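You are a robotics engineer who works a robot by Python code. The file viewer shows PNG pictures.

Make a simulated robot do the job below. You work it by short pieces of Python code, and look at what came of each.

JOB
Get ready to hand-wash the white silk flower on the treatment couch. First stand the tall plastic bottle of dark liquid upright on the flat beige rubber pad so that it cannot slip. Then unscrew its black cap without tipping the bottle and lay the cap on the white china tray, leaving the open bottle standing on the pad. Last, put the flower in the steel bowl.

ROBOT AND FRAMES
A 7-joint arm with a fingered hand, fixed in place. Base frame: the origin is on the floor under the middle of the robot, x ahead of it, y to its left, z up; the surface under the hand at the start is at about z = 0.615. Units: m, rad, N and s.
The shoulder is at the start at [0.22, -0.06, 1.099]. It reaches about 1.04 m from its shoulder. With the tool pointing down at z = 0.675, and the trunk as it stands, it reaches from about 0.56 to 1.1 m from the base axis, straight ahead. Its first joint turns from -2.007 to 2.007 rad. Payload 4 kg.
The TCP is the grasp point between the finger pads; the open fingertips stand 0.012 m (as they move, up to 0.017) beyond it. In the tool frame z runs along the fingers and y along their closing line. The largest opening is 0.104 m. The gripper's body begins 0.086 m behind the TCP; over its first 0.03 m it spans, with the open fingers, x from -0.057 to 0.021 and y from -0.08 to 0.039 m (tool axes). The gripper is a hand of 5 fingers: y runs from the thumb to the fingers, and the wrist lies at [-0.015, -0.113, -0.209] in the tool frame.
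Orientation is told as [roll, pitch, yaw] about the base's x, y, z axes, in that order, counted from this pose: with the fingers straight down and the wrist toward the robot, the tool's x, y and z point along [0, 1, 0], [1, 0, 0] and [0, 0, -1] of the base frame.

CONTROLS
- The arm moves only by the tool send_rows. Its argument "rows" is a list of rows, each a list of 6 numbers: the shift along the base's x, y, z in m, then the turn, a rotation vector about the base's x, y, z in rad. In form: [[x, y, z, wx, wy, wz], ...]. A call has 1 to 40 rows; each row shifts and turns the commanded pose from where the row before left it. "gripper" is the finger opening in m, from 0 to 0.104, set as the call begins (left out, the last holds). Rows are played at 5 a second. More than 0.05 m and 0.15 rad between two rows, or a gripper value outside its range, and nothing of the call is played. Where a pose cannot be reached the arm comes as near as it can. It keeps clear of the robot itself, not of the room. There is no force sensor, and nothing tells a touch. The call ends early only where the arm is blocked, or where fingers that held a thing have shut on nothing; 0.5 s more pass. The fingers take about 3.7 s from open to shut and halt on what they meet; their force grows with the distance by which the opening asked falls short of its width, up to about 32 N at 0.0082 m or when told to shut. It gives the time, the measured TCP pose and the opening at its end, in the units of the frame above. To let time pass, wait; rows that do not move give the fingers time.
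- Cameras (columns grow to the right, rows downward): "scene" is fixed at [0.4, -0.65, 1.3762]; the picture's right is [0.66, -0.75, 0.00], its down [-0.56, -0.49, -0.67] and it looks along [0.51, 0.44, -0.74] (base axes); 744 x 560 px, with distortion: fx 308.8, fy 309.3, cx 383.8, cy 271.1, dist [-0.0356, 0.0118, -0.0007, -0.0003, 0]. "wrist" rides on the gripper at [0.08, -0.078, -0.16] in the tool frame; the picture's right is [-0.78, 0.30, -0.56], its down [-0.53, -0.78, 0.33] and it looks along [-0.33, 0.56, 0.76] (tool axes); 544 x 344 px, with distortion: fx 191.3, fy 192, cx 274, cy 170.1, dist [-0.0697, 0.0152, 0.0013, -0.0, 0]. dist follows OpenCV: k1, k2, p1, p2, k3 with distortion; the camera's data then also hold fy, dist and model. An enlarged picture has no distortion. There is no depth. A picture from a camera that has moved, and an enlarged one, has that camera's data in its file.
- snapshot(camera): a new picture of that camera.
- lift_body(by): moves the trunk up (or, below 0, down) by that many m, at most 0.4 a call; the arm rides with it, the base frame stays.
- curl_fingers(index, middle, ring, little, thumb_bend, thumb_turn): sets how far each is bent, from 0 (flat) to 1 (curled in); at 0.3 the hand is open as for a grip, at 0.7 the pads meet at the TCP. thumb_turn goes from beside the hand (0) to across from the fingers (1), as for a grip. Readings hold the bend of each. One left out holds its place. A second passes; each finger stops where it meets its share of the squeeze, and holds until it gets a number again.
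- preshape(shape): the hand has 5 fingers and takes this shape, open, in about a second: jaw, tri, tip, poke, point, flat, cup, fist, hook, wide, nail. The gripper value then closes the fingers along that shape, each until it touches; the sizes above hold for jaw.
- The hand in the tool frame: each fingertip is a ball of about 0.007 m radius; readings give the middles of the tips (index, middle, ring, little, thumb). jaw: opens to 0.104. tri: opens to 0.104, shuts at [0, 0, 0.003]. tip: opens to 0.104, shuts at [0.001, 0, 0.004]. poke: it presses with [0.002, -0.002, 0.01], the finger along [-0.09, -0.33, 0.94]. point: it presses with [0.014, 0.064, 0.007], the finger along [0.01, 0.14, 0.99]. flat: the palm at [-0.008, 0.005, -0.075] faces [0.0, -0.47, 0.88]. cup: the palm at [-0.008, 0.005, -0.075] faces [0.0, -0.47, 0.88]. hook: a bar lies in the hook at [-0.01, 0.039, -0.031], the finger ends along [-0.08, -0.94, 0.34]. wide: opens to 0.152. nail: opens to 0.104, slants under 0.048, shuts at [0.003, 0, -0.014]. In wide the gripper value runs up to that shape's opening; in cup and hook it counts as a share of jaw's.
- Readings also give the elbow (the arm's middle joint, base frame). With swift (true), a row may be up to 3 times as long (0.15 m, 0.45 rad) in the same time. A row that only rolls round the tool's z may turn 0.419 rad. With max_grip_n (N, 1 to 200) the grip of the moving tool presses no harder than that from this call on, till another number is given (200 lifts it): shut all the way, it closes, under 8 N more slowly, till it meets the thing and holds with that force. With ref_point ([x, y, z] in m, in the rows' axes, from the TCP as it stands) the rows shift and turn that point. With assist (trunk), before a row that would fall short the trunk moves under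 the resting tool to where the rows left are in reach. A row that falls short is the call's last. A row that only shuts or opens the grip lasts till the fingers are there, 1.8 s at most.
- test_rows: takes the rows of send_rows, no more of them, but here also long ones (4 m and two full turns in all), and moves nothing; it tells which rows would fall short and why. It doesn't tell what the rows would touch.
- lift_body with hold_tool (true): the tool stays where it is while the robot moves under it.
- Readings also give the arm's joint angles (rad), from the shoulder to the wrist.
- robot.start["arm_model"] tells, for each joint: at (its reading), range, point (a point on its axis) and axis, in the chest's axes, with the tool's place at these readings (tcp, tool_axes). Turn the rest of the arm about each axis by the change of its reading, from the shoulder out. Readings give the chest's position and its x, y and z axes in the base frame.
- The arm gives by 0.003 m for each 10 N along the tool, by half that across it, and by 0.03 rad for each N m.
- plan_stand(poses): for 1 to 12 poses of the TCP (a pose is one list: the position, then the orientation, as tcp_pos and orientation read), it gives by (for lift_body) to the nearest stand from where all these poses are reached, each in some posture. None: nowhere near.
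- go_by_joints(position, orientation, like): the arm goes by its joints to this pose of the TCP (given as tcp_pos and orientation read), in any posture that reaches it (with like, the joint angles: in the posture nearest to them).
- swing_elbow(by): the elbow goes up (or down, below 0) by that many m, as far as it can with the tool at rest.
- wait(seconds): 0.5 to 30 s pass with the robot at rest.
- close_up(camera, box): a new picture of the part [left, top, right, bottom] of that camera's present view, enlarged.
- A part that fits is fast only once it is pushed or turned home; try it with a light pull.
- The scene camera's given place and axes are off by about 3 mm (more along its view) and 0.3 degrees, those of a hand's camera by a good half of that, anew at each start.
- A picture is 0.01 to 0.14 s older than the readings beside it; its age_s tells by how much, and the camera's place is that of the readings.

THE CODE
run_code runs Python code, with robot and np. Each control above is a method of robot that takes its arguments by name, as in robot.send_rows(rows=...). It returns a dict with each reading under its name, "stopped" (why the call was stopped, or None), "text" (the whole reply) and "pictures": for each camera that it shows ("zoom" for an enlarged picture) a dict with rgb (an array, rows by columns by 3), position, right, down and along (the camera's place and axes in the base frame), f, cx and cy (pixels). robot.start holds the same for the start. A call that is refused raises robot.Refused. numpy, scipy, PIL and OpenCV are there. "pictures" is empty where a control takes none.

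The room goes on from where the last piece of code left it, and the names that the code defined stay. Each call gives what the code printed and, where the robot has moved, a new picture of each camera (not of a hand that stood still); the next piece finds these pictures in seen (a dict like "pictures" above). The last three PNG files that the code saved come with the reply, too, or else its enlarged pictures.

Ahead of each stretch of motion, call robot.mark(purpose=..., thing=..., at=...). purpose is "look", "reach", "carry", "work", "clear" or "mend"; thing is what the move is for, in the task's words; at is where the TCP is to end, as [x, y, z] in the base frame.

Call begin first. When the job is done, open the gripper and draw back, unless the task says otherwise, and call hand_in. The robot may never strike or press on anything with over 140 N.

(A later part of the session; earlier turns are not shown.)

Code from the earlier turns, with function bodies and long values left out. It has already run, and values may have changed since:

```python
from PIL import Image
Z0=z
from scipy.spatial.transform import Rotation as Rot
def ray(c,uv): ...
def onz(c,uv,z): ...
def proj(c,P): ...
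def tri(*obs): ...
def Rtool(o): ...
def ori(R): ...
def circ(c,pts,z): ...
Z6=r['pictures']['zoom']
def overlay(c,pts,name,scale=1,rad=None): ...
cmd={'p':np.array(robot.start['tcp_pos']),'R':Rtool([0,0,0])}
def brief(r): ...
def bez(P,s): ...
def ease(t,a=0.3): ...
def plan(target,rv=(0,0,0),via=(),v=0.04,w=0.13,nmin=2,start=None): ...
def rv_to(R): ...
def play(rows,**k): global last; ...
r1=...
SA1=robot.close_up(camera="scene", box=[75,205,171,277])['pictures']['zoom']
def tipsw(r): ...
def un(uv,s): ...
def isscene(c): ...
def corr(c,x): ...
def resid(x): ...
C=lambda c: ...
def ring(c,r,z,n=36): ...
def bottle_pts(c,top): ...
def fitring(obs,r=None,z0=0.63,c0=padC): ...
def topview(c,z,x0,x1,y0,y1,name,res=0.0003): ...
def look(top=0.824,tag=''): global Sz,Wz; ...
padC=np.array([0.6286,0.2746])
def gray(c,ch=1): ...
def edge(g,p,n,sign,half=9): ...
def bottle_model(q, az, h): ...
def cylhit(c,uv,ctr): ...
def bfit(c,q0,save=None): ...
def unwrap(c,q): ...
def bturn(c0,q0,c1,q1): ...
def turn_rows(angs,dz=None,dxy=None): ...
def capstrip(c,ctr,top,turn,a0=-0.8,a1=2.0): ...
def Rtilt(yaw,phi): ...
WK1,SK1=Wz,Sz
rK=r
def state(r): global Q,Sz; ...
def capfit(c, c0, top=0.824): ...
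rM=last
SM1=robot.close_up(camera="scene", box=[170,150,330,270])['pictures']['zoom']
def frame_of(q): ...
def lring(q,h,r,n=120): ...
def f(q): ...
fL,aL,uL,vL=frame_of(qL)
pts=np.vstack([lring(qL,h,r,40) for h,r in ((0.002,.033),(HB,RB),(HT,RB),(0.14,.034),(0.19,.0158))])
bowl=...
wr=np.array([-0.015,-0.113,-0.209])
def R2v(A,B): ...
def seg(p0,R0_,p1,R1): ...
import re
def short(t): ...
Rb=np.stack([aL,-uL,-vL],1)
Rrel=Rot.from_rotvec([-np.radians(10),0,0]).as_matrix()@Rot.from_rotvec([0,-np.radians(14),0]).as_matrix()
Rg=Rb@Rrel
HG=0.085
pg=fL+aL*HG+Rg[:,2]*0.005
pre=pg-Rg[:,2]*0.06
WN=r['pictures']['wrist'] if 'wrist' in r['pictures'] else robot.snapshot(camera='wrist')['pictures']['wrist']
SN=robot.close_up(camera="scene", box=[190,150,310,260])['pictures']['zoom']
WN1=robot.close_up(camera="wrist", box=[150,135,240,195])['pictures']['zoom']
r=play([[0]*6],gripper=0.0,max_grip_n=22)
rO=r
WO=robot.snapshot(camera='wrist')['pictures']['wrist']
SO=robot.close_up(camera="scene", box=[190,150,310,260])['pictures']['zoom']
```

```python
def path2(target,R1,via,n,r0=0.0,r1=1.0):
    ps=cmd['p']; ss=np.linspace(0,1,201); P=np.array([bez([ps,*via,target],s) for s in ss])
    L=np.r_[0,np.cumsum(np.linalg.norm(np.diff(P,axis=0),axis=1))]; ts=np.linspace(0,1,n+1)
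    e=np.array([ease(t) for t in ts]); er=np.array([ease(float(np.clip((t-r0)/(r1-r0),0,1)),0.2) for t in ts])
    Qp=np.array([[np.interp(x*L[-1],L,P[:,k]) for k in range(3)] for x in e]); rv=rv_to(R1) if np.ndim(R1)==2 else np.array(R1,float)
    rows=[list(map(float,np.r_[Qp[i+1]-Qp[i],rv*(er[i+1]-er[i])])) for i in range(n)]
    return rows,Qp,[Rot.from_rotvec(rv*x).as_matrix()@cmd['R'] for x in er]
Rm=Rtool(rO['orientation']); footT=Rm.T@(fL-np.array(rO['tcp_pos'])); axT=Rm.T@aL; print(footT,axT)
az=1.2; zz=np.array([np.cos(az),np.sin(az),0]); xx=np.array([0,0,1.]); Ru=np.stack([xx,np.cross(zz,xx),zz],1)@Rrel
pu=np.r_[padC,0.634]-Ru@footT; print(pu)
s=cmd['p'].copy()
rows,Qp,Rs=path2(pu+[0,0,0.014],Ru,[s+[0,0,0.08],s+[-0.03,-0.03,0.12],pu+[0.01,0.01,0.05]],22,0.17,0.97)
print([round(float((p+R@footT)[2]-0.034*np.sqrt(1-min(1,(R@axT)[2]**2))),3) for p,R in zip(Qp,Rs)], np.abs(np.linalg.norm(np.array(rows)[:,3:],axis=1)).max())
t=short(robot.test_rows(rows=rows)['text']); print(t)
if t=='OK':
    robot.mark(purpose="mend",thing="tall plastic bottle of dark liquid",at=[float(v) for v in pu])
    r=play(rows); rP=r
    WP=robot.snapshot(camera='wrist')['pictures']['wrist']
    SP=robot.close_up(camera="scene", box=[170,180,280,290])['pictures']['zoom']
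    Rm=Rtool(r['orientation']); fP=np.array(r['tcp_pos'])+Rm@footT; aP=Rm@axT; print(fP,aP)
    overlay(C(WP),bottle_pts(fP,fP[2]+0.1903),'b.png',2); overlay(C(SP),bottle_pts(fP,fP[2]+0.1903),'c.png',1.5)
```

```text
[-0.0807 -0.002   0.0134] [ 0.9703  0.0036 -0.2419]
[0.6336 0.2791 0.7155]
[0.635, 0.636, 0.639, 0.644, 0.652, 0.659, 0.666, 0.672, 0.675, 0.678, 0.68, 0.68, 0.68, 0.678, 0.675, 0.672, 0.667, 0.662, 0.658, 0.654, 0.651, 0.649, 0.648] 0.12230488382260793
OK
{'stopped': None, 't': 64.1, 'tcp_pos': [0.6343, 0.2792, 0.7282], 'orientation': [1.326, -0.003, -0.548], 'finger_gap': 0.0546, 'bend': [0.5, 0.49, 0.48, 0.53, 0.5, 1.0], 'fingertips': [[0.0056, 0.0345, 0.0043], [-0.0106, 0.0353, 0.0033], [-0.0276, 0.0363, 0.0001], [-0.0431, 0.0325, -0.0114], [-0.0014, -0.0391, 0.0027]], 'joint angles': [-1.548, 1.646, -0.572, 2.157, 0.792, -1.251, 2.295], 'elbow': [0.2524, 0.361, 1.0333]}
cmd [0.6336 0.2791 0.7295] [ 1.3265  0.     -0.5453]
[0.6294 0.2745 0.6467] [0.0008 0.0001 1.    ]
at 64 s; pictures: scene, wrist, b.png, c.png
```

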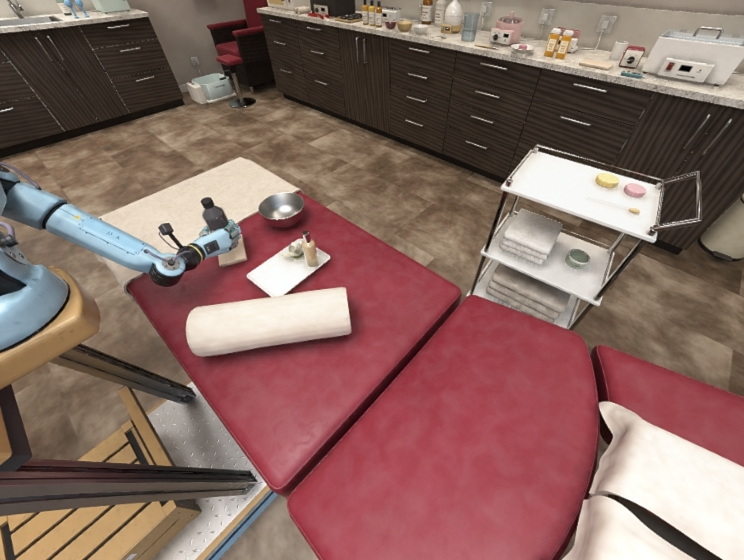

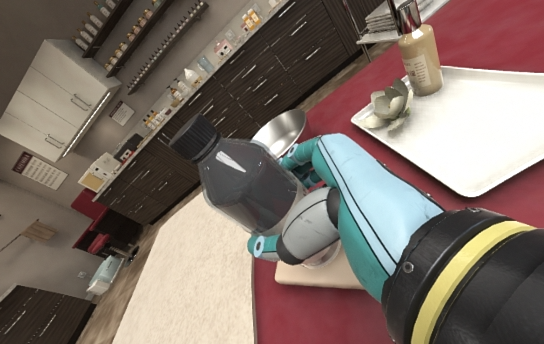

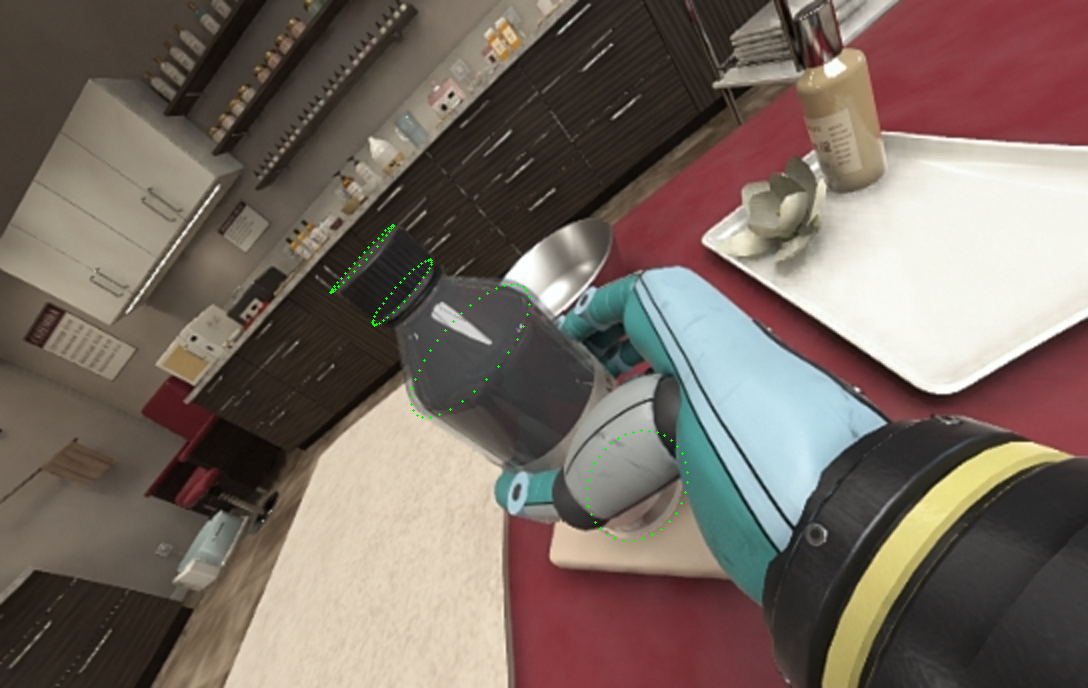

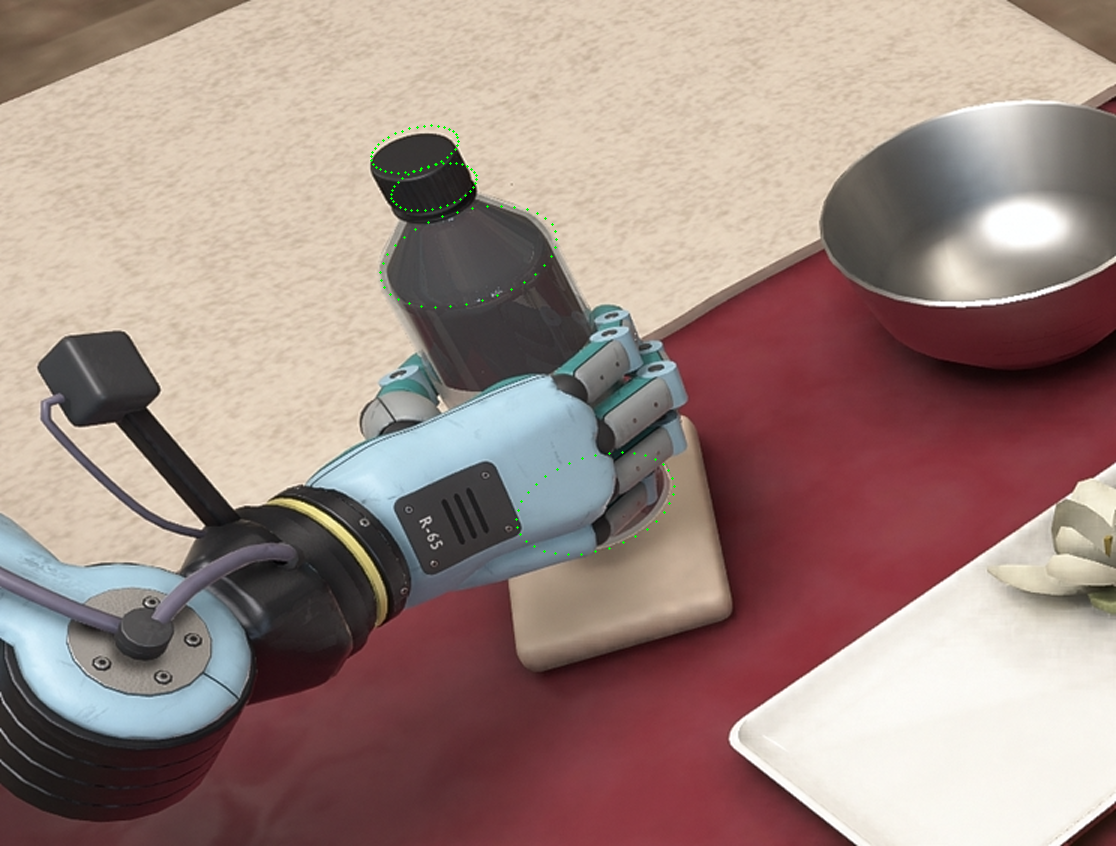

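```python
WP1=robot.close_up(camera="wrist", box=[345,65,440,145])['pictures']['zoom']
Image.fromarray(WP1['rgb']).resize((1088,692),Image.BICUBIC).save('a.png')
robot.mark(purpose="mend",thing="tall plastic bottle of dark liquid",at=[0.6336,0.2795,0.717])
r=play(plan(cmd['p']+[-0.0005,0.0005,-0.0118],v=0.004))
r=play([[0]*6],gripper=0.1); rQ=r
WQ=robot.snapshot(camera='wrist')['pictures']['wrist']
SQ=robot.close_up(camera="scene", box=[170,180,280,290])['pictures']['zoom']
overlay(C(WQ),bottle_pts(padC,0.824),'b.png',2); overlay(C(SQ),bottle_pts(padC,0.824),'c.png',1.5)
```

```text
{'stopped': None, 't': 65.4, 'tcp_pos': [0.6325, 0.2779, 0.7172], 'orientation': [1.326, -0.003, -0.548], 'finger_gap': 0.0544, 'bend': [0.5, 0.49, 0.48, 0.54, 0.51, 0.99], 'fingertips': [[0.0056, 0.0345, 0.0043], [-0.0106, 0.0353, 0.0033], [-0.0276, 0.0363, 0.0001], [-0.0434, 0.031, -0.0131], [0.0013, -0.0393, 0.0024]], 'joint angles': [-1.541, 1.665, -0.56, 2.131, 0.808, -1.253, 2.283], 'elbow': [0.2529, 0.3589, 1.0268]}
cmd [0.6331 0.2796 0.7177] [ 1.3265  0.     -0.5453]
{'stopped': None, 't': 67.6, 'tcp_pos': [0.6323, 0.278, 0.717], 'orientation': [1.322, -0.004, -0.549], 'finger_gap': 0.0948, 'bend': [0.33, 0.32, 0.32, 0.32, 0.34, 0.97], 'fingertips': [[0.0058, 0.0568, 0.0036], [-0.0115, 0.0573, 0.0041], [-0.0273, 0.0571, 0.0002], [-0.0429, 0.0555, -0.0186], [0.0004, -0.0582, 0.0018]], 'joint angles': [-1.541, 1.665, -0.559, 2.131, 0.806, -1.251, 2.283], 'elbow': [0.2576, 0.3568, 1.0255]}
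cmd [0.6331 0.2796 0.7177] [ 1.3265  0.     -0.5453]
at 68 s; pictures: scene, wrist, a.png, b.png, c.png
```

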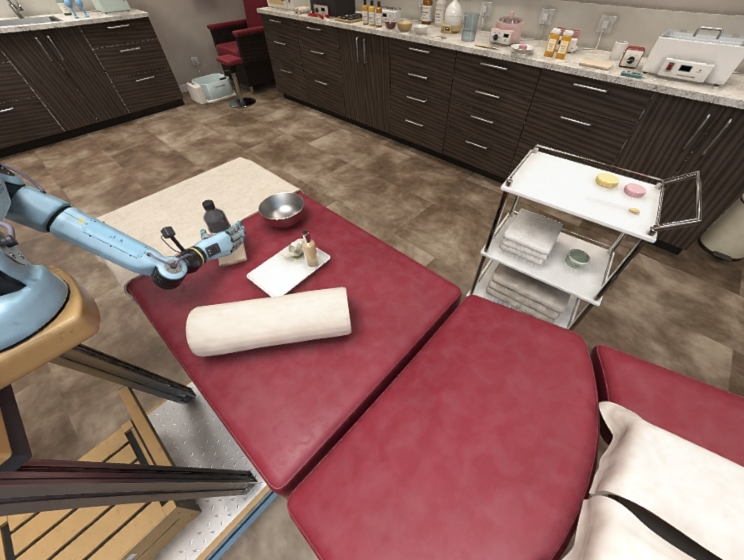

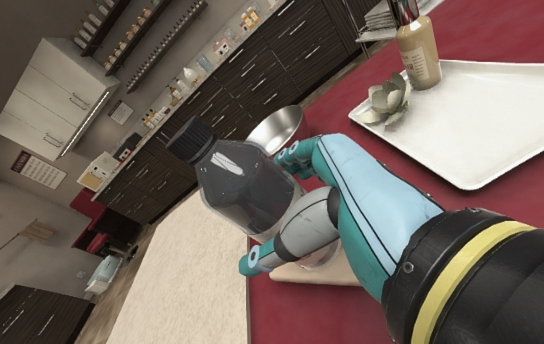

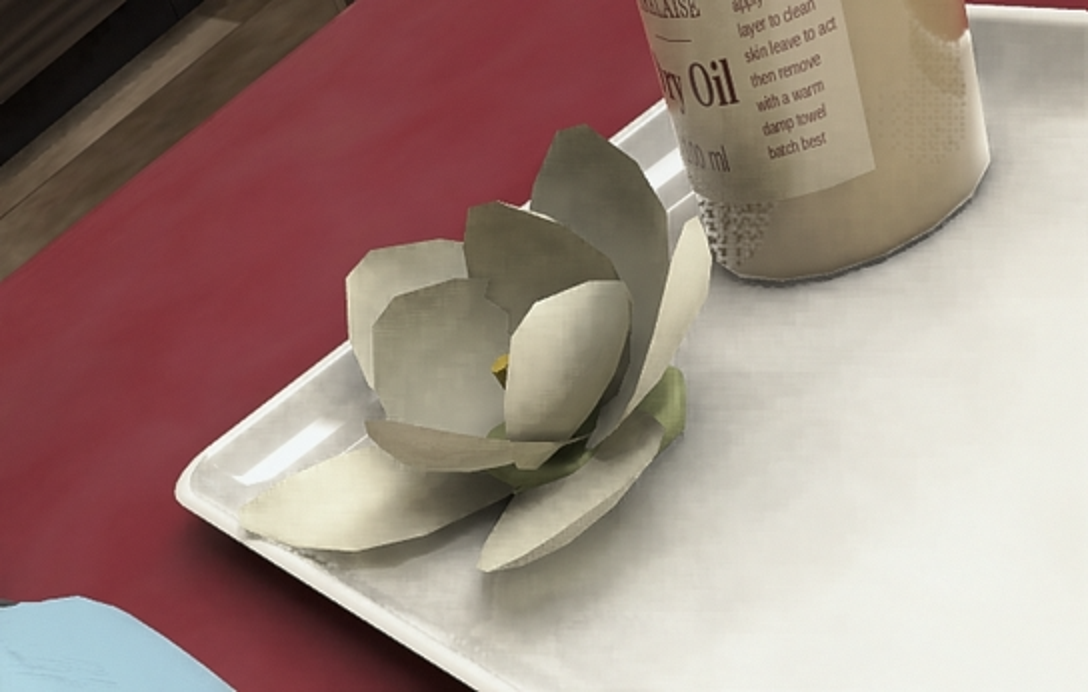

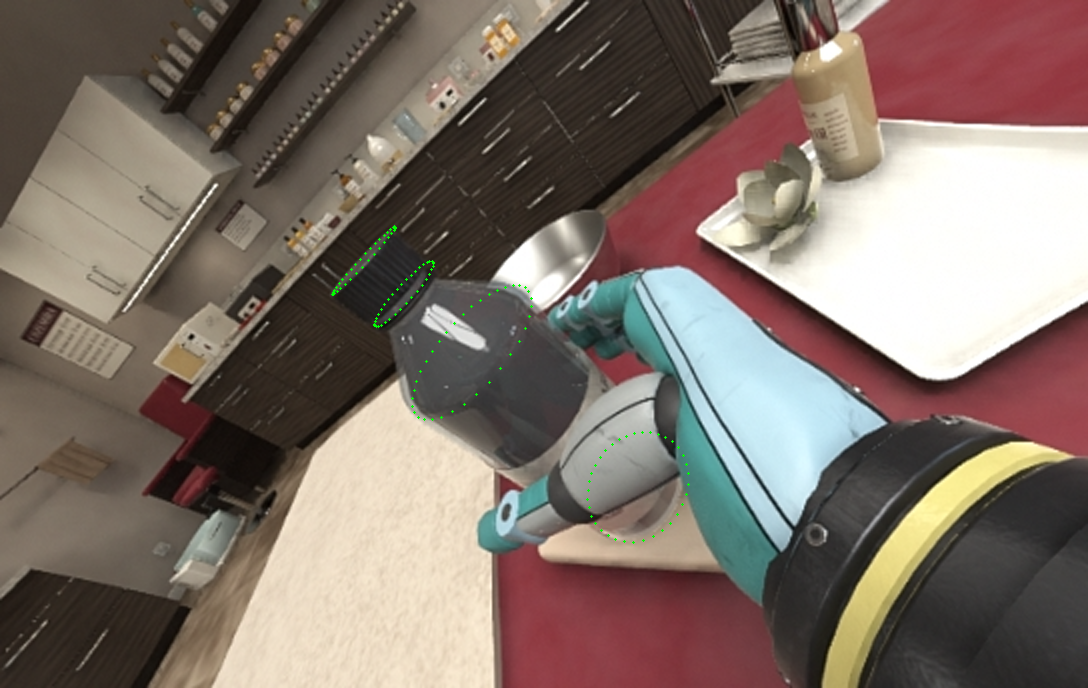

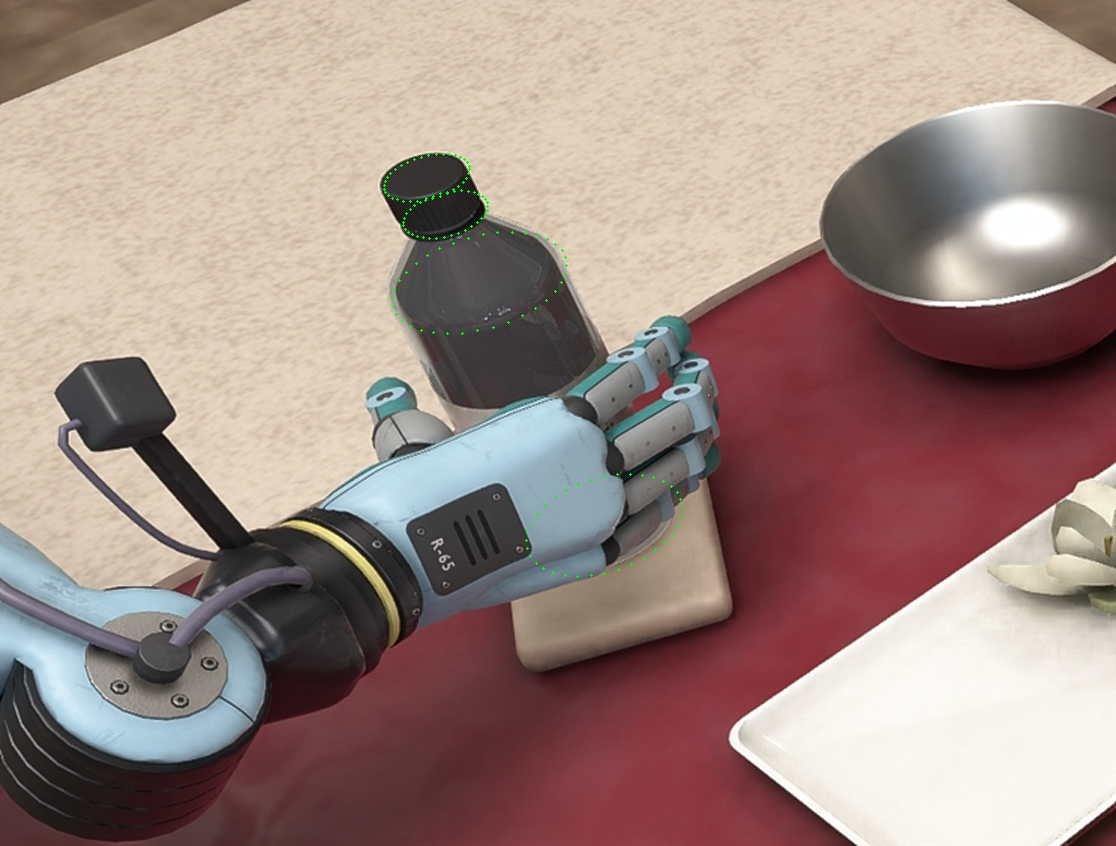

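```python
palm=np.array([-0.008,0.005,-0.075]); nT=np.array([0,-0.47,0.88]); nT/=np.linalg.norm(nT); uT=np.array([0,nT[2],-nT[1]])
grid=np.array([palm+uT*a+np.array([b,0,0]) for a in np.arange(-0.06,0.041,0.005) for b in (-0.02,0,0.02)])
cr=np.array([palm+0.0156*(uT*np.cos(a)+np.array([np.sin(a),0,0])) for a in np.linspace(0,6.28,40)])
def tw(r,P): return np.array(r['tcp_pos'])+np.atleast_2d(P)@Rtool(r['orientation']).T
overlay(C(Z6),tw(robot.start,np.vstack([grid,cr])),'a.png',1.5)
Wq2=robot.close_up(camera="wrist", box=[230,120,450,310])['pictures']['zoom']
overlay(C(Wq2),tw(rQ,np.vstack([grid,cr])),'b.png',2)
Sq2=robot.close_up(camera="scene", box=[180,212,255,268])['pictures']['zoom']
overlay(C(Sq2),tw(rQ,np.vstack([grid,cr])),'c.png',1.5)
```

```text
at 68 s; pictures: a.png, b.png, c.png
```

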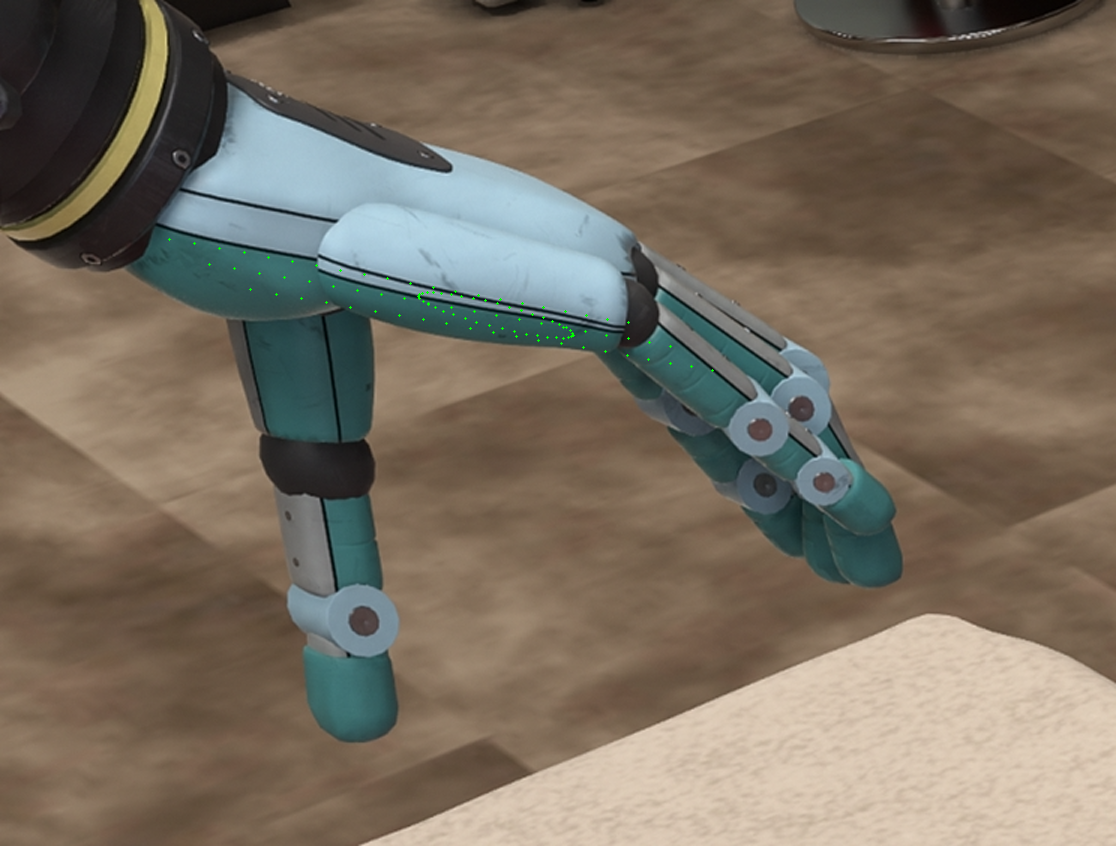

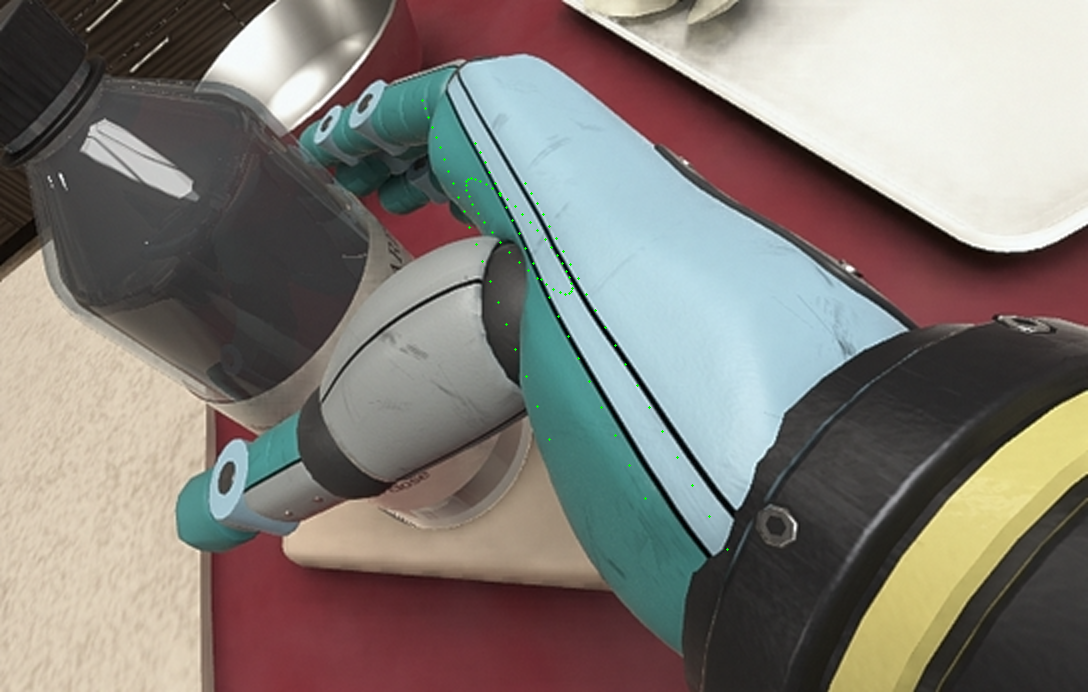

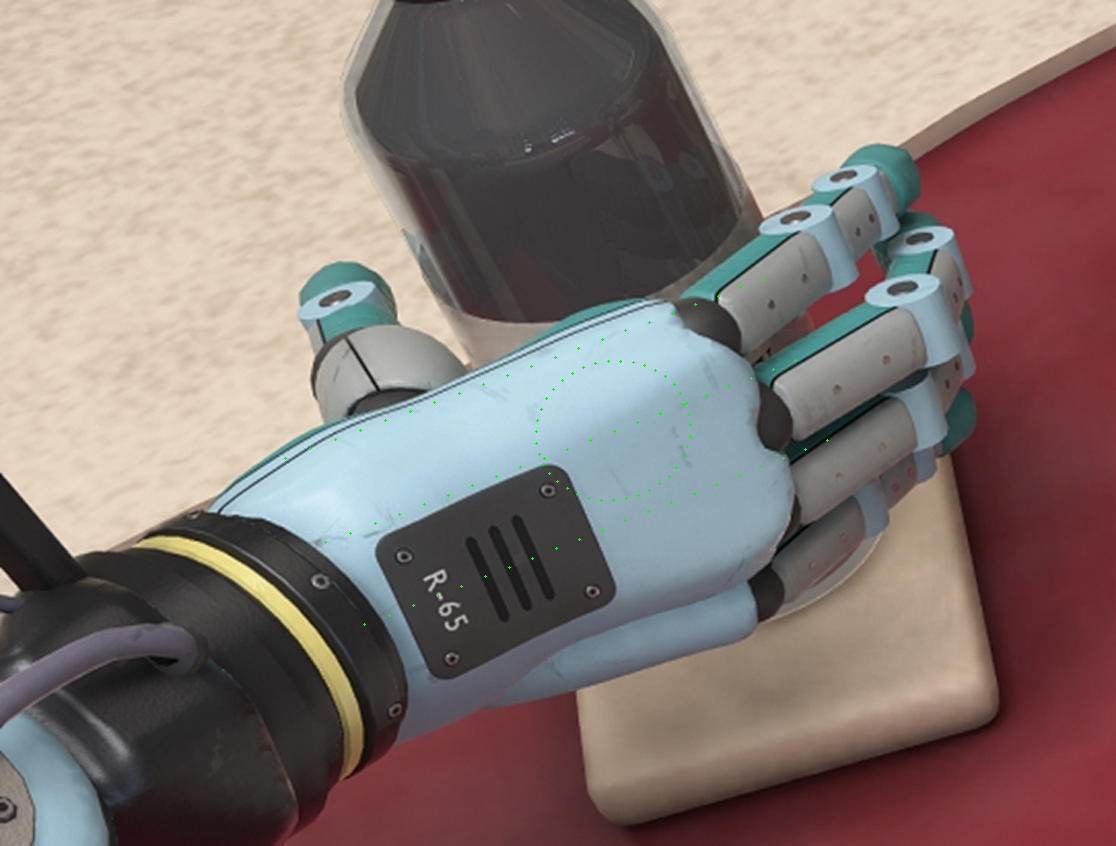

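```python
def intool(c,r):
    c=C(c); R=Rtool(r['orientation']); d=dict(c); d['position']=R.T@(np.array(c['position'])-r['tcp_pos'])
    for k in ('right','down','along'): d[k]=R.T@np.array(c[k])
    return d
def un_(p): return np.array([p[0],(p-palm)@uT,(p-palm)@nT])
St,Wt_=intool(Sq2,rQ),intool(Wq2,rQ)
for k,a,b in (('iPIP',(795,218),(365,102)),('iDIP',(843,177),(327,127)),('tIP',(335,298),(227,476))):
    p,e=tri((St,un(a,1.5)),(Wt_,un(b,2))); print(k,p,e,un_(p))
SAt=intool(SA1,r1); Z6t=intool(Z6,robot.start); SMt=intool(SM1,rM)
for k,ob in (('iMCP',[(St,(703,330)),(SAt,(352,178)),(SMt,(321,232))]),('mMCP',[(St,(755,415)),(SAt,(220,228)),(SMt,(288,232))]),('rMCP',[(SAt,(88,245)),(SMt,(250,233)),(St,(766,497))])):
    p,e=tri(*[(c,un(u,1.5)) for c,u in ob]); print(k,p,e,un_(p))
def onx(c,uv,x):
    o,d=ray(c,uv); return o+d*(x-o[0])/d[0]
print('mPIP .71',un_(onx(SMt,un((341,350),1.5),-0.017)),'rPIP .95',un_(onx(SMt,un((297,343),1.5),-0.034)),'rPIP .3',un_(onx(Z6t,un((800,407),1.5),-0.035)),'mPIP .32',un_(onx(St,un((903,289),1.5),-0.002)))
def RV(head,beta):
    dT=nT*np.cos(beta)-uT*np.sin(beta); hT=uT*np.cos(beta)+nT*np.sin(beta)
    h=np.array([np.cos(head),np.sin(head),0]); l=np.array([-np.sin(head),np.cos(head),0])
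    return np.stack([l,h,[0,0,-1]],1)@np.stack([[1,0,0],hT,dT],1).T
seat=np.array([-0.006,0.021,-0.059]); capC=np.array([0.627,0.2745,0.824])
for head in (-0.3,0.1,0.5,0.8):
    R=RV(head,np.radians(24)); p=capC-R@seat; up=cmd['p']+[0,0,0.16]
    rows=[seg(cmd['p'],cmd['R'],up,cmd['R']),seg(up,cmd['R'],p+[0,0,0.14],R),[0,0,-0.15,0,0,0]]
    for i in range(6):
        R2=RV(head+0.2*(i+1),np.radians(24)); p2=capC-R2@seat; rows.append(seg(p,R,p2,R2)); p,R=p2,R2
    print(head,short(robot.test_rows(rows=rows)['text']))
```

```text
iPIP [ 0.017   0.0466 -0.0371] [0.0003, 0.0003] [0.017  0.0546 0.0138]
iDIP [ 0.014   0.0534 -0.0115] [0.0001, 0.0001] [0.014  0.0726 0.0332]
tIP [ 0.0115 -0.0533 -0.0208] [0.0, 0.0] [ 0.0115 -0.0259  0.0753]
iMCP [ 0.0113  0.0306 -0.0779] [0.0005, 0.001, 0.0011] [ 0.0113  0.0212 -0.0146]
mMCP [-0.013   0.029  -0.0764] [0.0048, 0.002, 0.0062] [-0.013   0.0205 -0.0126]
rMCP [-0.034   0.0224 -0.077 ] [0.0017, 0.0082, 0.0075] [-0.034   0.0144 -0.01  ]
mPIP .71 [-0.017   0.0456  0.0284] rPIP .95 [-0.034   0.0326  0.0288] rPIP .3 [-0.035   0.0582  0.0038] mPIP .32 [-0.002   0.0671  0.0007]
-0.3 OK
0.1 OK
0.5 OK
0.8 OK
at 68 s; pictures: scene, wrist
```

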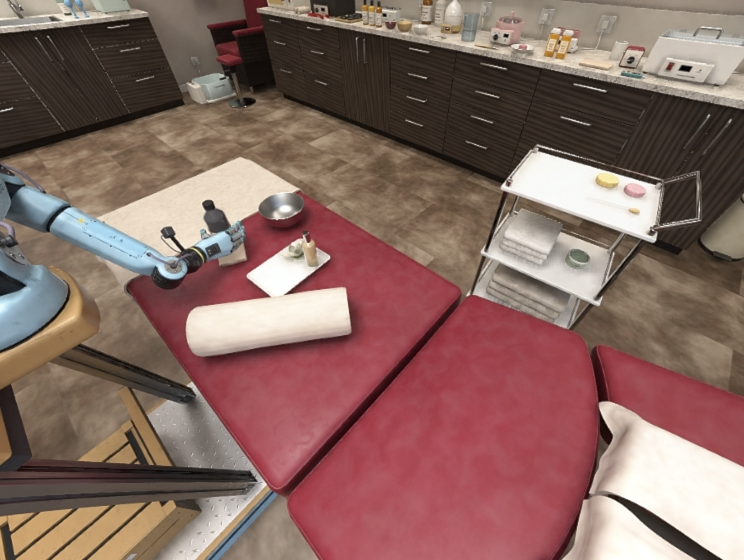

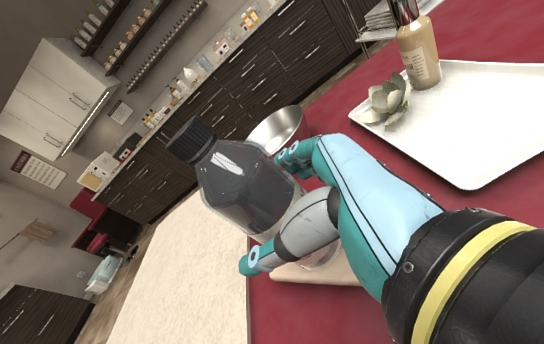

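```python
prof=np.array([[0,0.824],[0.016,0.824],[0.0165,0.804],[0.015,0.801],[0.034,0.776],[0.0342,0.634]])
def dbottle(P,c=capC):
    P=np.atleast_2d(P); q=np.c_[np.linalg.norm(P[:,:2]-c[:2],axis=1),P[:,2]]; D=[]
    for a,b in zip(prof[:-1],prof[1:]):
        t=np.clip((q-a)@(b-a)/((b-a)@(b-a)),0,1); D.append(np.linalg.norm(q-a-t[:,None]*(b-a),axis=1))
    d=np.min(D,0); ins=(q[:,1]<0.824)&(q[:,0]<np.interp(-q[:,1],-prof[1:,1],prof[1:,0]))
    return np.where(ins,-d,d)
def hp(x,u,n): return np.array([x,palm[1],palm[2]])+uT*u+nT*n
def chain(*P): return np.vstack([np.linspace(a,b,5) for a,b in zip(P[:-1],P[1:])])
tp=np.array(rQ['fingertips'])
hand=np.vstack([chain(hp(.011,.021,-.0146),hp(.009,.0546,.0138),tp[0]),chain(hp(-.008,.022,-.0146),hp(-.01,.067,0),tp[1]),chain(hp(-.027,.018,-.0146),hp(-.027,.058,.004),tp[2]),chain(hp(-.045,-.04,-.005),hp(-.046,.012,-.008),tp[3]),chain(hp(.005,-.03,.005),hp(0,-.026,.075),tp[4])])
BETA=np.radians(29); seat=hp(0.001,0.0165,0.0075); HEAD=0.1
R=RV(HEAD,BETA); pV=capC-R@seat; print(pV,ori(R))
s=cmd['p'].copy(); e=pV+[0,0,0.135]
rows,Qp,Rs=path2(e,R,[s+[0,0,0.15]],20,0.25,1.0)
dd=[round(float(dbottle(p+hand@Rk.T).min()),3) for p,Rk in zip(Qp,Rs)]; print(dd,np.linalg.norm(np.array(rows)[:,3:],axis=1).max())
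t=short(robot.test_rows(rows=rows+[[0,0,-0.15,0,0,0]])['text']); print(t)
if t=='OK' and min(dd)>0.0155:
    robot.mark(purpose="reach",thing="black cap",at=[float(v) for v in pV])
    r=play(rows,max_grip_n=200)
    r=robot.curl_fingers(index=0.57,middle=0.68,ring=0.6,little=0.45,thumb_bend=0.1,thumb_turn=0.15); brief(r); rR=last=r
    WR=robot.close_up(camera="wrist", box=[200,120,420,310])['pictures']['zoom']
    SR=robot.close_up(camera="scene", box=[135,140,235,215])['pictures']['zoom']
    dT=nT*np.cos(BETA)-uT*np.sin(BETA); hT=uT*np.cos(BETA)+nT*np.sin(BETA)
    def seatpts(): return np.array([seat+dT*d+rr*(hT*np.cos(a)+np.array([np.sin(a),0,0])) for d,rr in ((0,.0156),(0.0155,.0156),(0.05,.034)) for a in np.linspace(0,6.28,40)])
    overlay(C(WR),tw(r,seatpts()),'b.png',2); overlay(C(SR),tw(r,seatpts()),'c.png',1.5)
```

```text
[0.6691 0.2777 0.7776] [ 0.     -0.9967  0.1   ]
[0.018, 0.018, 0.018, 0.017, 0.017, 0.017, 0.017, 0.017, 0.019, 0.022, 0.025, 0.027, 0.023, 0.019, 0.017, 0.021, 0.027, 0.032, 0.036, 0.038, 0.039] 0.12051625871259262
OK
{'stopped': None, 't': 72.0, 'tcp_pos': [0.668, 0.2764, 0.9113], 'orientation': [-0.007, -0.995, 0.103], 'finger_gap': 0.0948, 'bend': [0.33, 0.32, 0.32, 0.32, 0.34, 0.97], 'fingertips': [[0.0058, 0.0568, 0.0036], [-0.0115, 0.0573, 0.0041], [-0.0273, 0.0571, 0.0002], [-0.0429, 0.0555, -0.0186], [0.0004, -0.0582, 0.0018]], 'joint angles': [-1.731, 1.29, -0.836, 2.299, 1.044, -1.004, 0.581], 'elbow': [0.1842, 0.3545, 1.1912]}
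cmd [0.6691 0.2777 0.9126] [-0.     -0.9967  0.1   ]
{'stopped': None, 't': 73.4, 'tcp_pos': [0.6679, 0.2762, 0.9115], 'orientation': [-0.006, -0.992, 0.101], 'finger_gap': 0.1004, 'bend': [0.56, 0.67, 0.6, 0.45, 0.17, 0.52], 'fingertips': [[0.0053, 0.0254, 0.0041], [-0.011, 0.0103, 0.0041], [-0.0274, 0.0213, 0.0004], [-0.0423, 0.0419, -0.0121], [0.0661, -0.0684, -0.0237]], 'joint angles': [-1.731, 1.29, -0.836, 2.299, 1.044, -1.004, 0.583], 'elbow': [0.1842, 0.3545, 1.1912]}
at 73 s; pictures: scene, wrist, b.png, c.png
```

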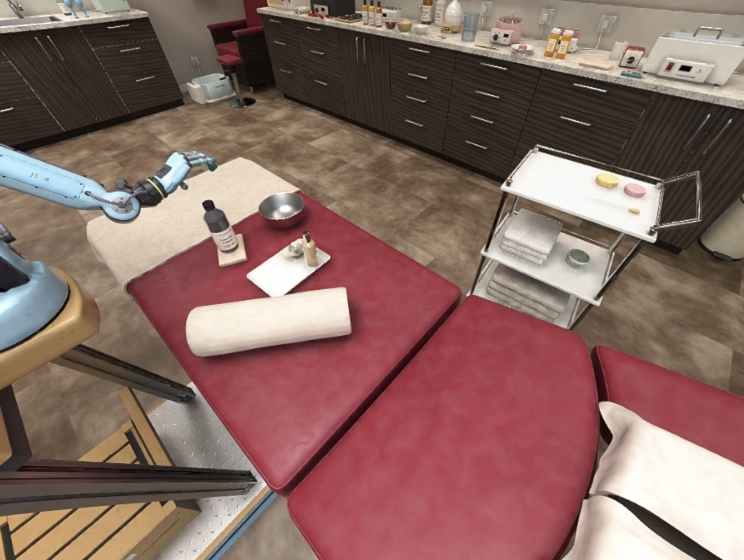

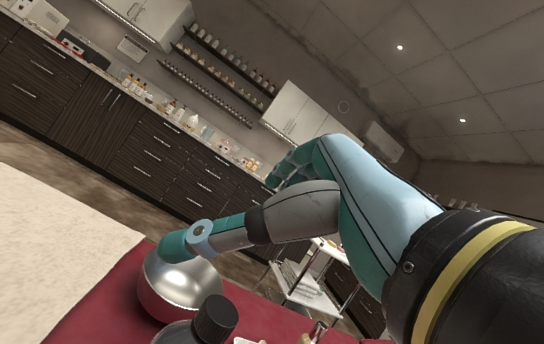

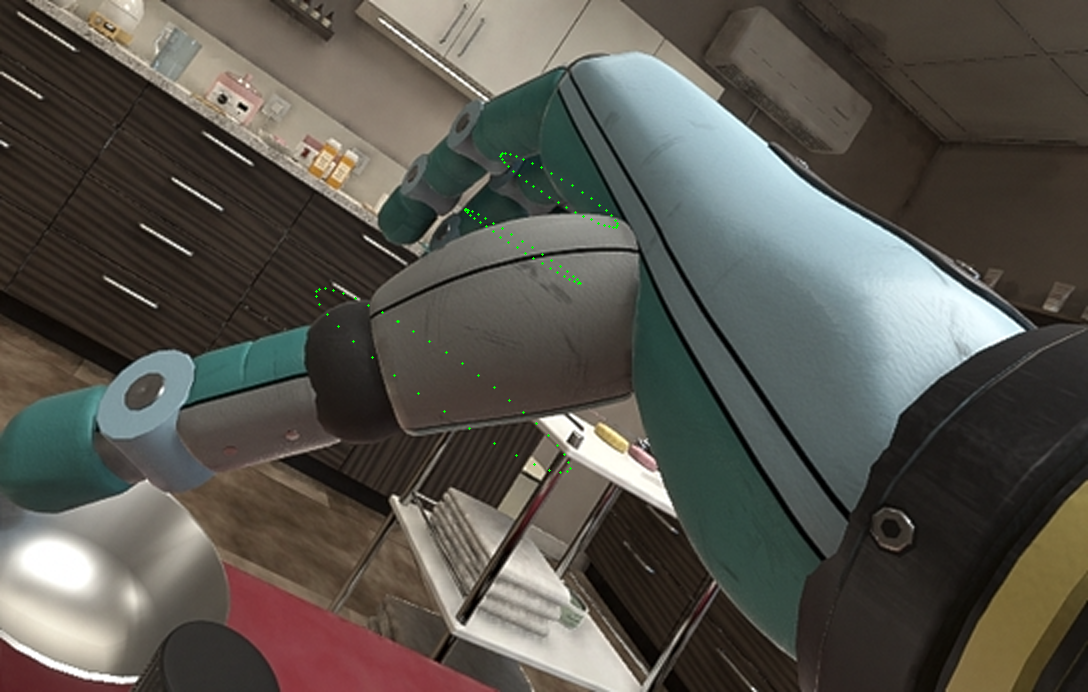

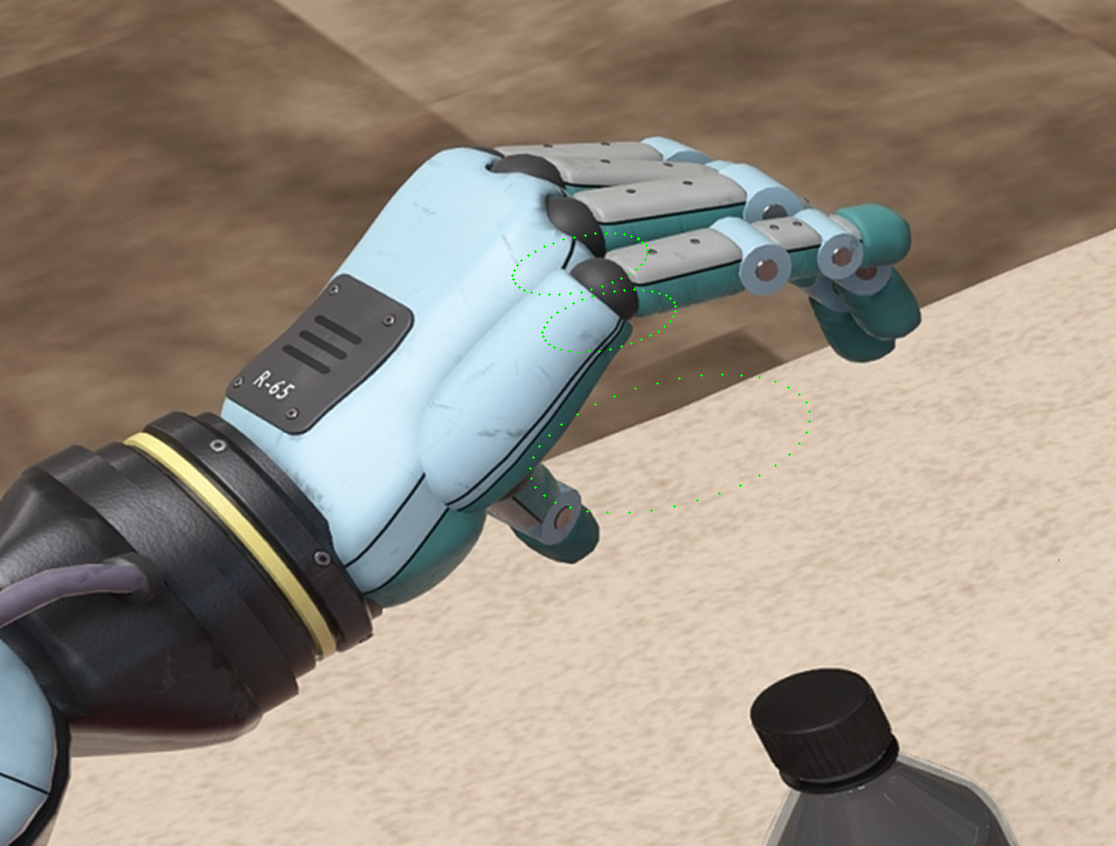

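```python
WR0=robot.snapshot(camera='wrist')['pictures']['wrist']
WR2=robot.close_up(camera="wrist", box=[150,270,280,344])['pictures']['zoom']
SR2=robot.close_up(camera="scene", box=[180,185,270,275])['pictures']['zoom']
Wt_=intool(WR,rR); St=intool(SR,rR)
print('iPIP',un_(onx(Wt_,un((463,122),2),0.017)),'iDIP',un_(onx(Wt_,un((413,172),2),0.014)))
print('rPIP',un_(onx(St,un((772,215),1.5),-0.0345)))
p,e=tri((Wt_,un((146,390),2)),(St,un((562,516),1.5))); print('tIP',un_(p),e,'tip',un_(np.array(rR['fingertips'][4])))
for x in (0.03,0.035,0.04,0.045): print('tMCP',un_(onx(Wt_,un((362,368),2),x)))
print('cmc',[un_(onx(Wt_,un((660,305),2),x)) for x in (0.0,0.01)])
Wt2=intool(Wq2,rQ); print('tMCP across',[un_(onx(Wt2,un((345,440),2),x)) for x in (0.002,0.006)])
Image.fromarray(WR0['rgb']).resize((1088,688),Image.BICUBIC).save('a.png')
overlay(C(WR2),bottle_pts(capC,0.824),'b.png',2)
qR=bfit(SR2,[0.628,0.2745,0,0],'c.png'); print(qR)
```

```text
iPIP [0.017  0.0496 0.0191] iDIP [0.014  0.0588 0.0446]
rPIP [-0.0345  0.0513  0.0168]
tIP [ 0.0561 -0.0351  0.0707] [0.004, 0.004] tip [ 0.0661 -0.0406  0.0798]
tMCP [ 0.03   -0.0312  0.0399]
tMCP [ 0.035  -0.0394  0.0324]
tMCP [ 0.04   -0.0475  0.0249]
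tMCP [ 0.045  -0.0557  0.0174]
cmc [array([ 0.    , -0.0307, -0.003 ]), array([ 0.01  , -0.0409, -0.007 ])]
tMCP across [array([ 0.002 , -0.0284,  0.0474]), array([ 0.006 , -0.0327,  0.0432])]
(array([ 0.6276,  0.2763, -0.    , -0.0008]), 0.19, 95)
at 73 s; pictures: a.png, b.png, c.png
```

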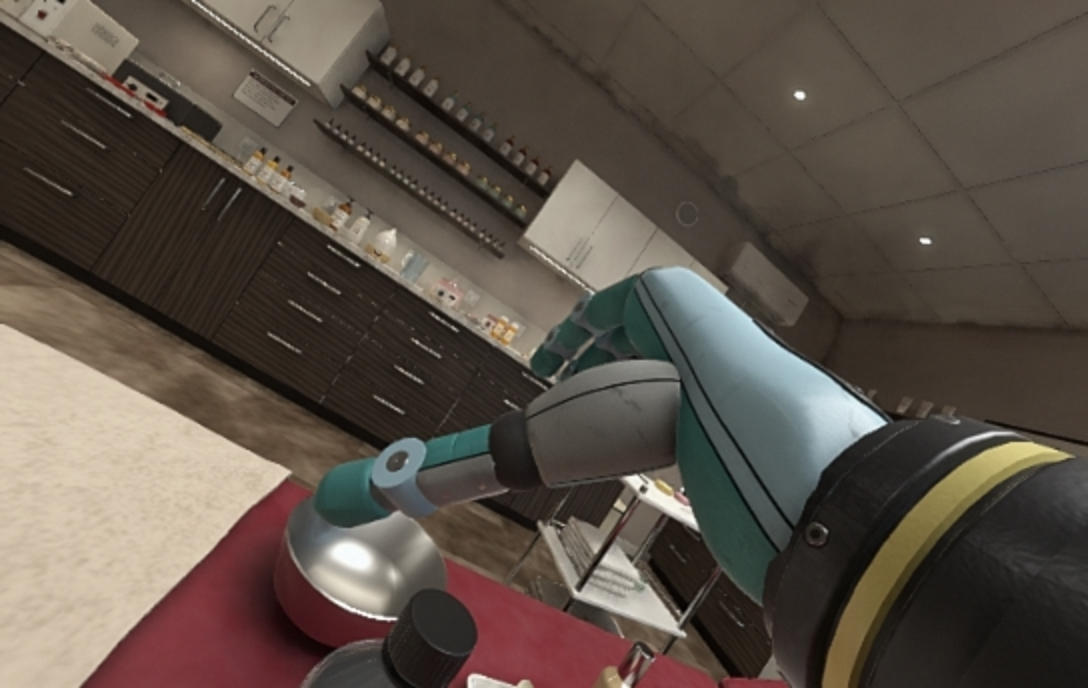

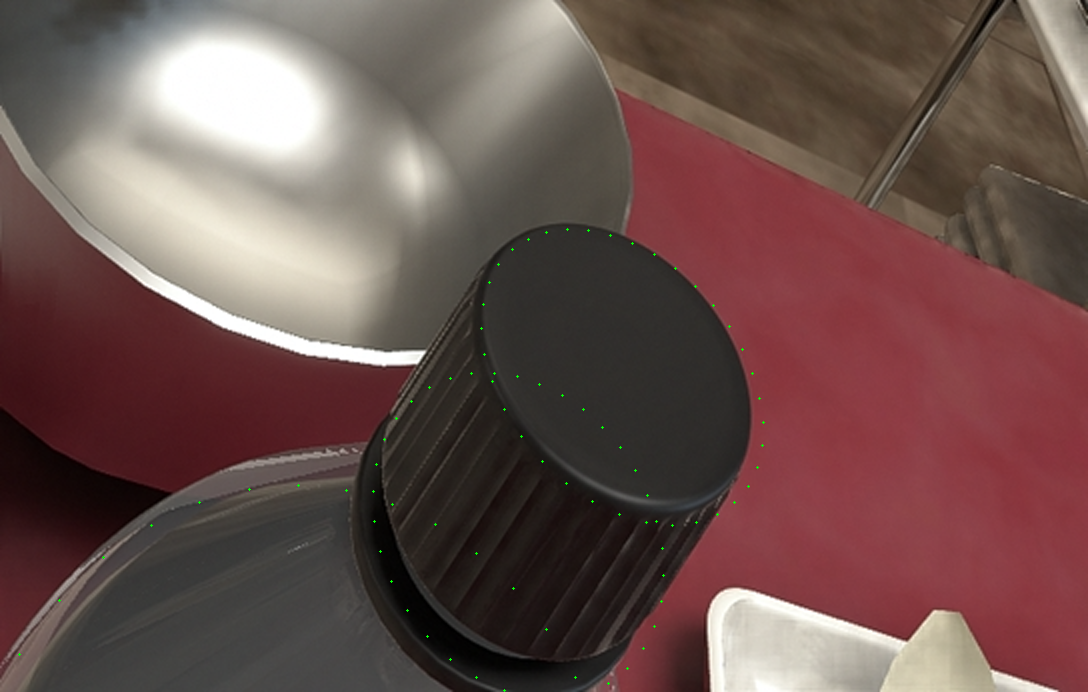

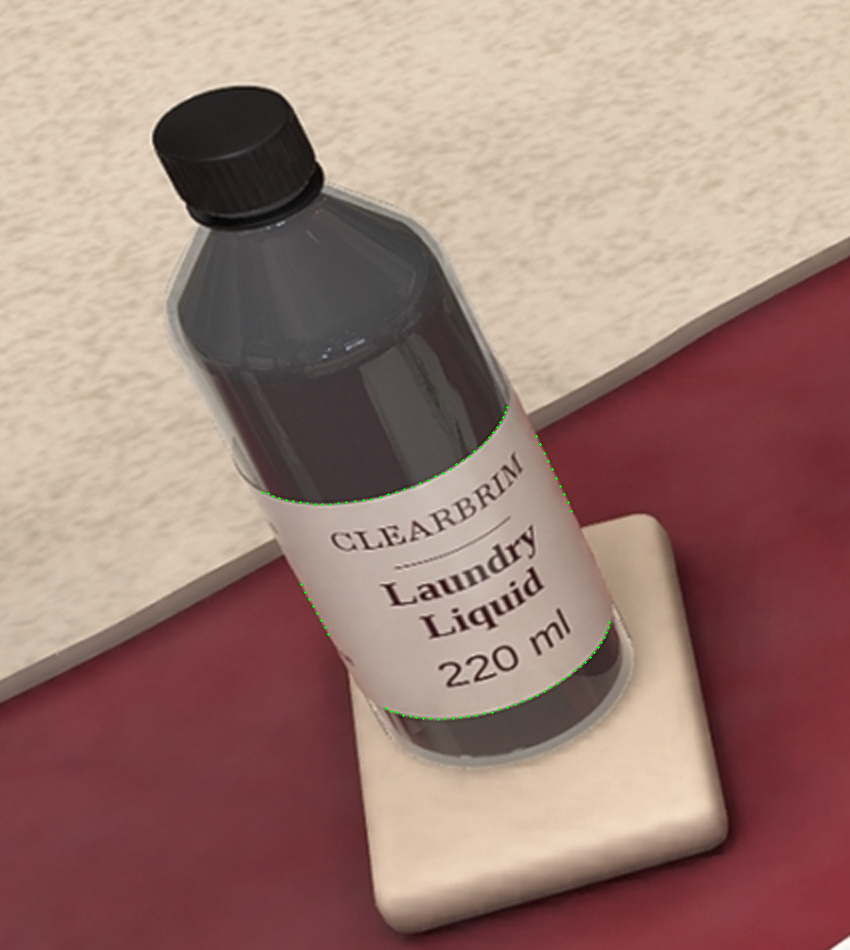

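```python
ra={'tcp_pos':[0.6326,0.2699,0.8148],'orientation':[-0.524,-0.004,-0.877]}; rb={'tcp_pos':[0.6333,0.2728,0.8159],'orientation':[-0.522,-0.007,-1.301]}
def ang(p,u0): return round(float(np.degrees(np.arctan2(p[2]+0.0146,p[1]-u0))),1),round(float(np.hypot(p[2]+0.0146,p[1]-u0)),4)
for nm,r_,uv,x in (('m.68',ra,(507,103),-0.016),('m.67',rb,(466,121),-0.018),('m.5',rK,(479,119),-0.016),('i.63',rb,(528,106),0.0)):
    p=un_(onx(intool(SR2,r_),un(uv,1.5),x)); print(nm,p,ang(p,0.022))
p=un_(onx(intool(WK1,rK),un((772,37),2),0.0175)); print('i.68',p,ang(p,0.021))
p=un_(onx(intool(WK1,rK),un((803,8),2),0.0165)); print('i.63',p,ang(p,0.021))
def knuckle(x,u0,L,th,r=0.0078,w=0.0075):
    c=hp(x,u0+L*np.cos(th),-0.0146+L*np.sin(th))
    return np.array([c+[s*w,0,0]+r*(uT*np.cos(a)+nT*np.sin(a)) for s in (-1,1) for a in np.linspace(0,6.28,24)])
K=np.vstack([knuckle(0.0095,0.021,0.044,np.radians(50)),knuckle(-0.009,0.022,0.048,np.radians(54))])
A=robot.close_up(camera="wrist", box=[255,130,345,200])['pictures']['zoom']; B=robot.close_up(camera="scene", box=[170,143,225,180])['pictures']['zoom']
overlay(C(A),tw(rR,K),'a.png',2); overlay(C(B),tw(rR,np.vstack([K,rR['fingertips']])),'b.png',1.5)
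wc=[un(p,2) for p in [(567,223),(660,255),(725,325),(751,410),(730,487),(660,514),(560,472),(495,395),(474,315),(500,248)]]
print(circ(C(WR2),wc,0.824),circ(C(WR2),wc,0.823))
```

```text
m.68 [-0.016   0.0523  0.0232] (51.2, 0.0485)
m.67 [-0.018   0.0513  0.0222] (51.4, 0.0471)
m.5 [-0.016   0.0617  0.0116] (33.4, 0.0476)
i.63 [0.     0.0535 0.0147] (43.0, 0.043)
i.68 [0.0175 0.0351 0.0278] (71.6, 0.0447)
i.63 [0.0165 0.0367 0.0218] (66.6, 0.0396)
(array([0.6276, 0.2754, 0.0158]), np.float64(0.00026123607478078376)) (array([0.6289, 0.2748, 0.016 ]), np.float64(0.0002636269577976254))
at 73 s; pictures: a.png, b.png
```

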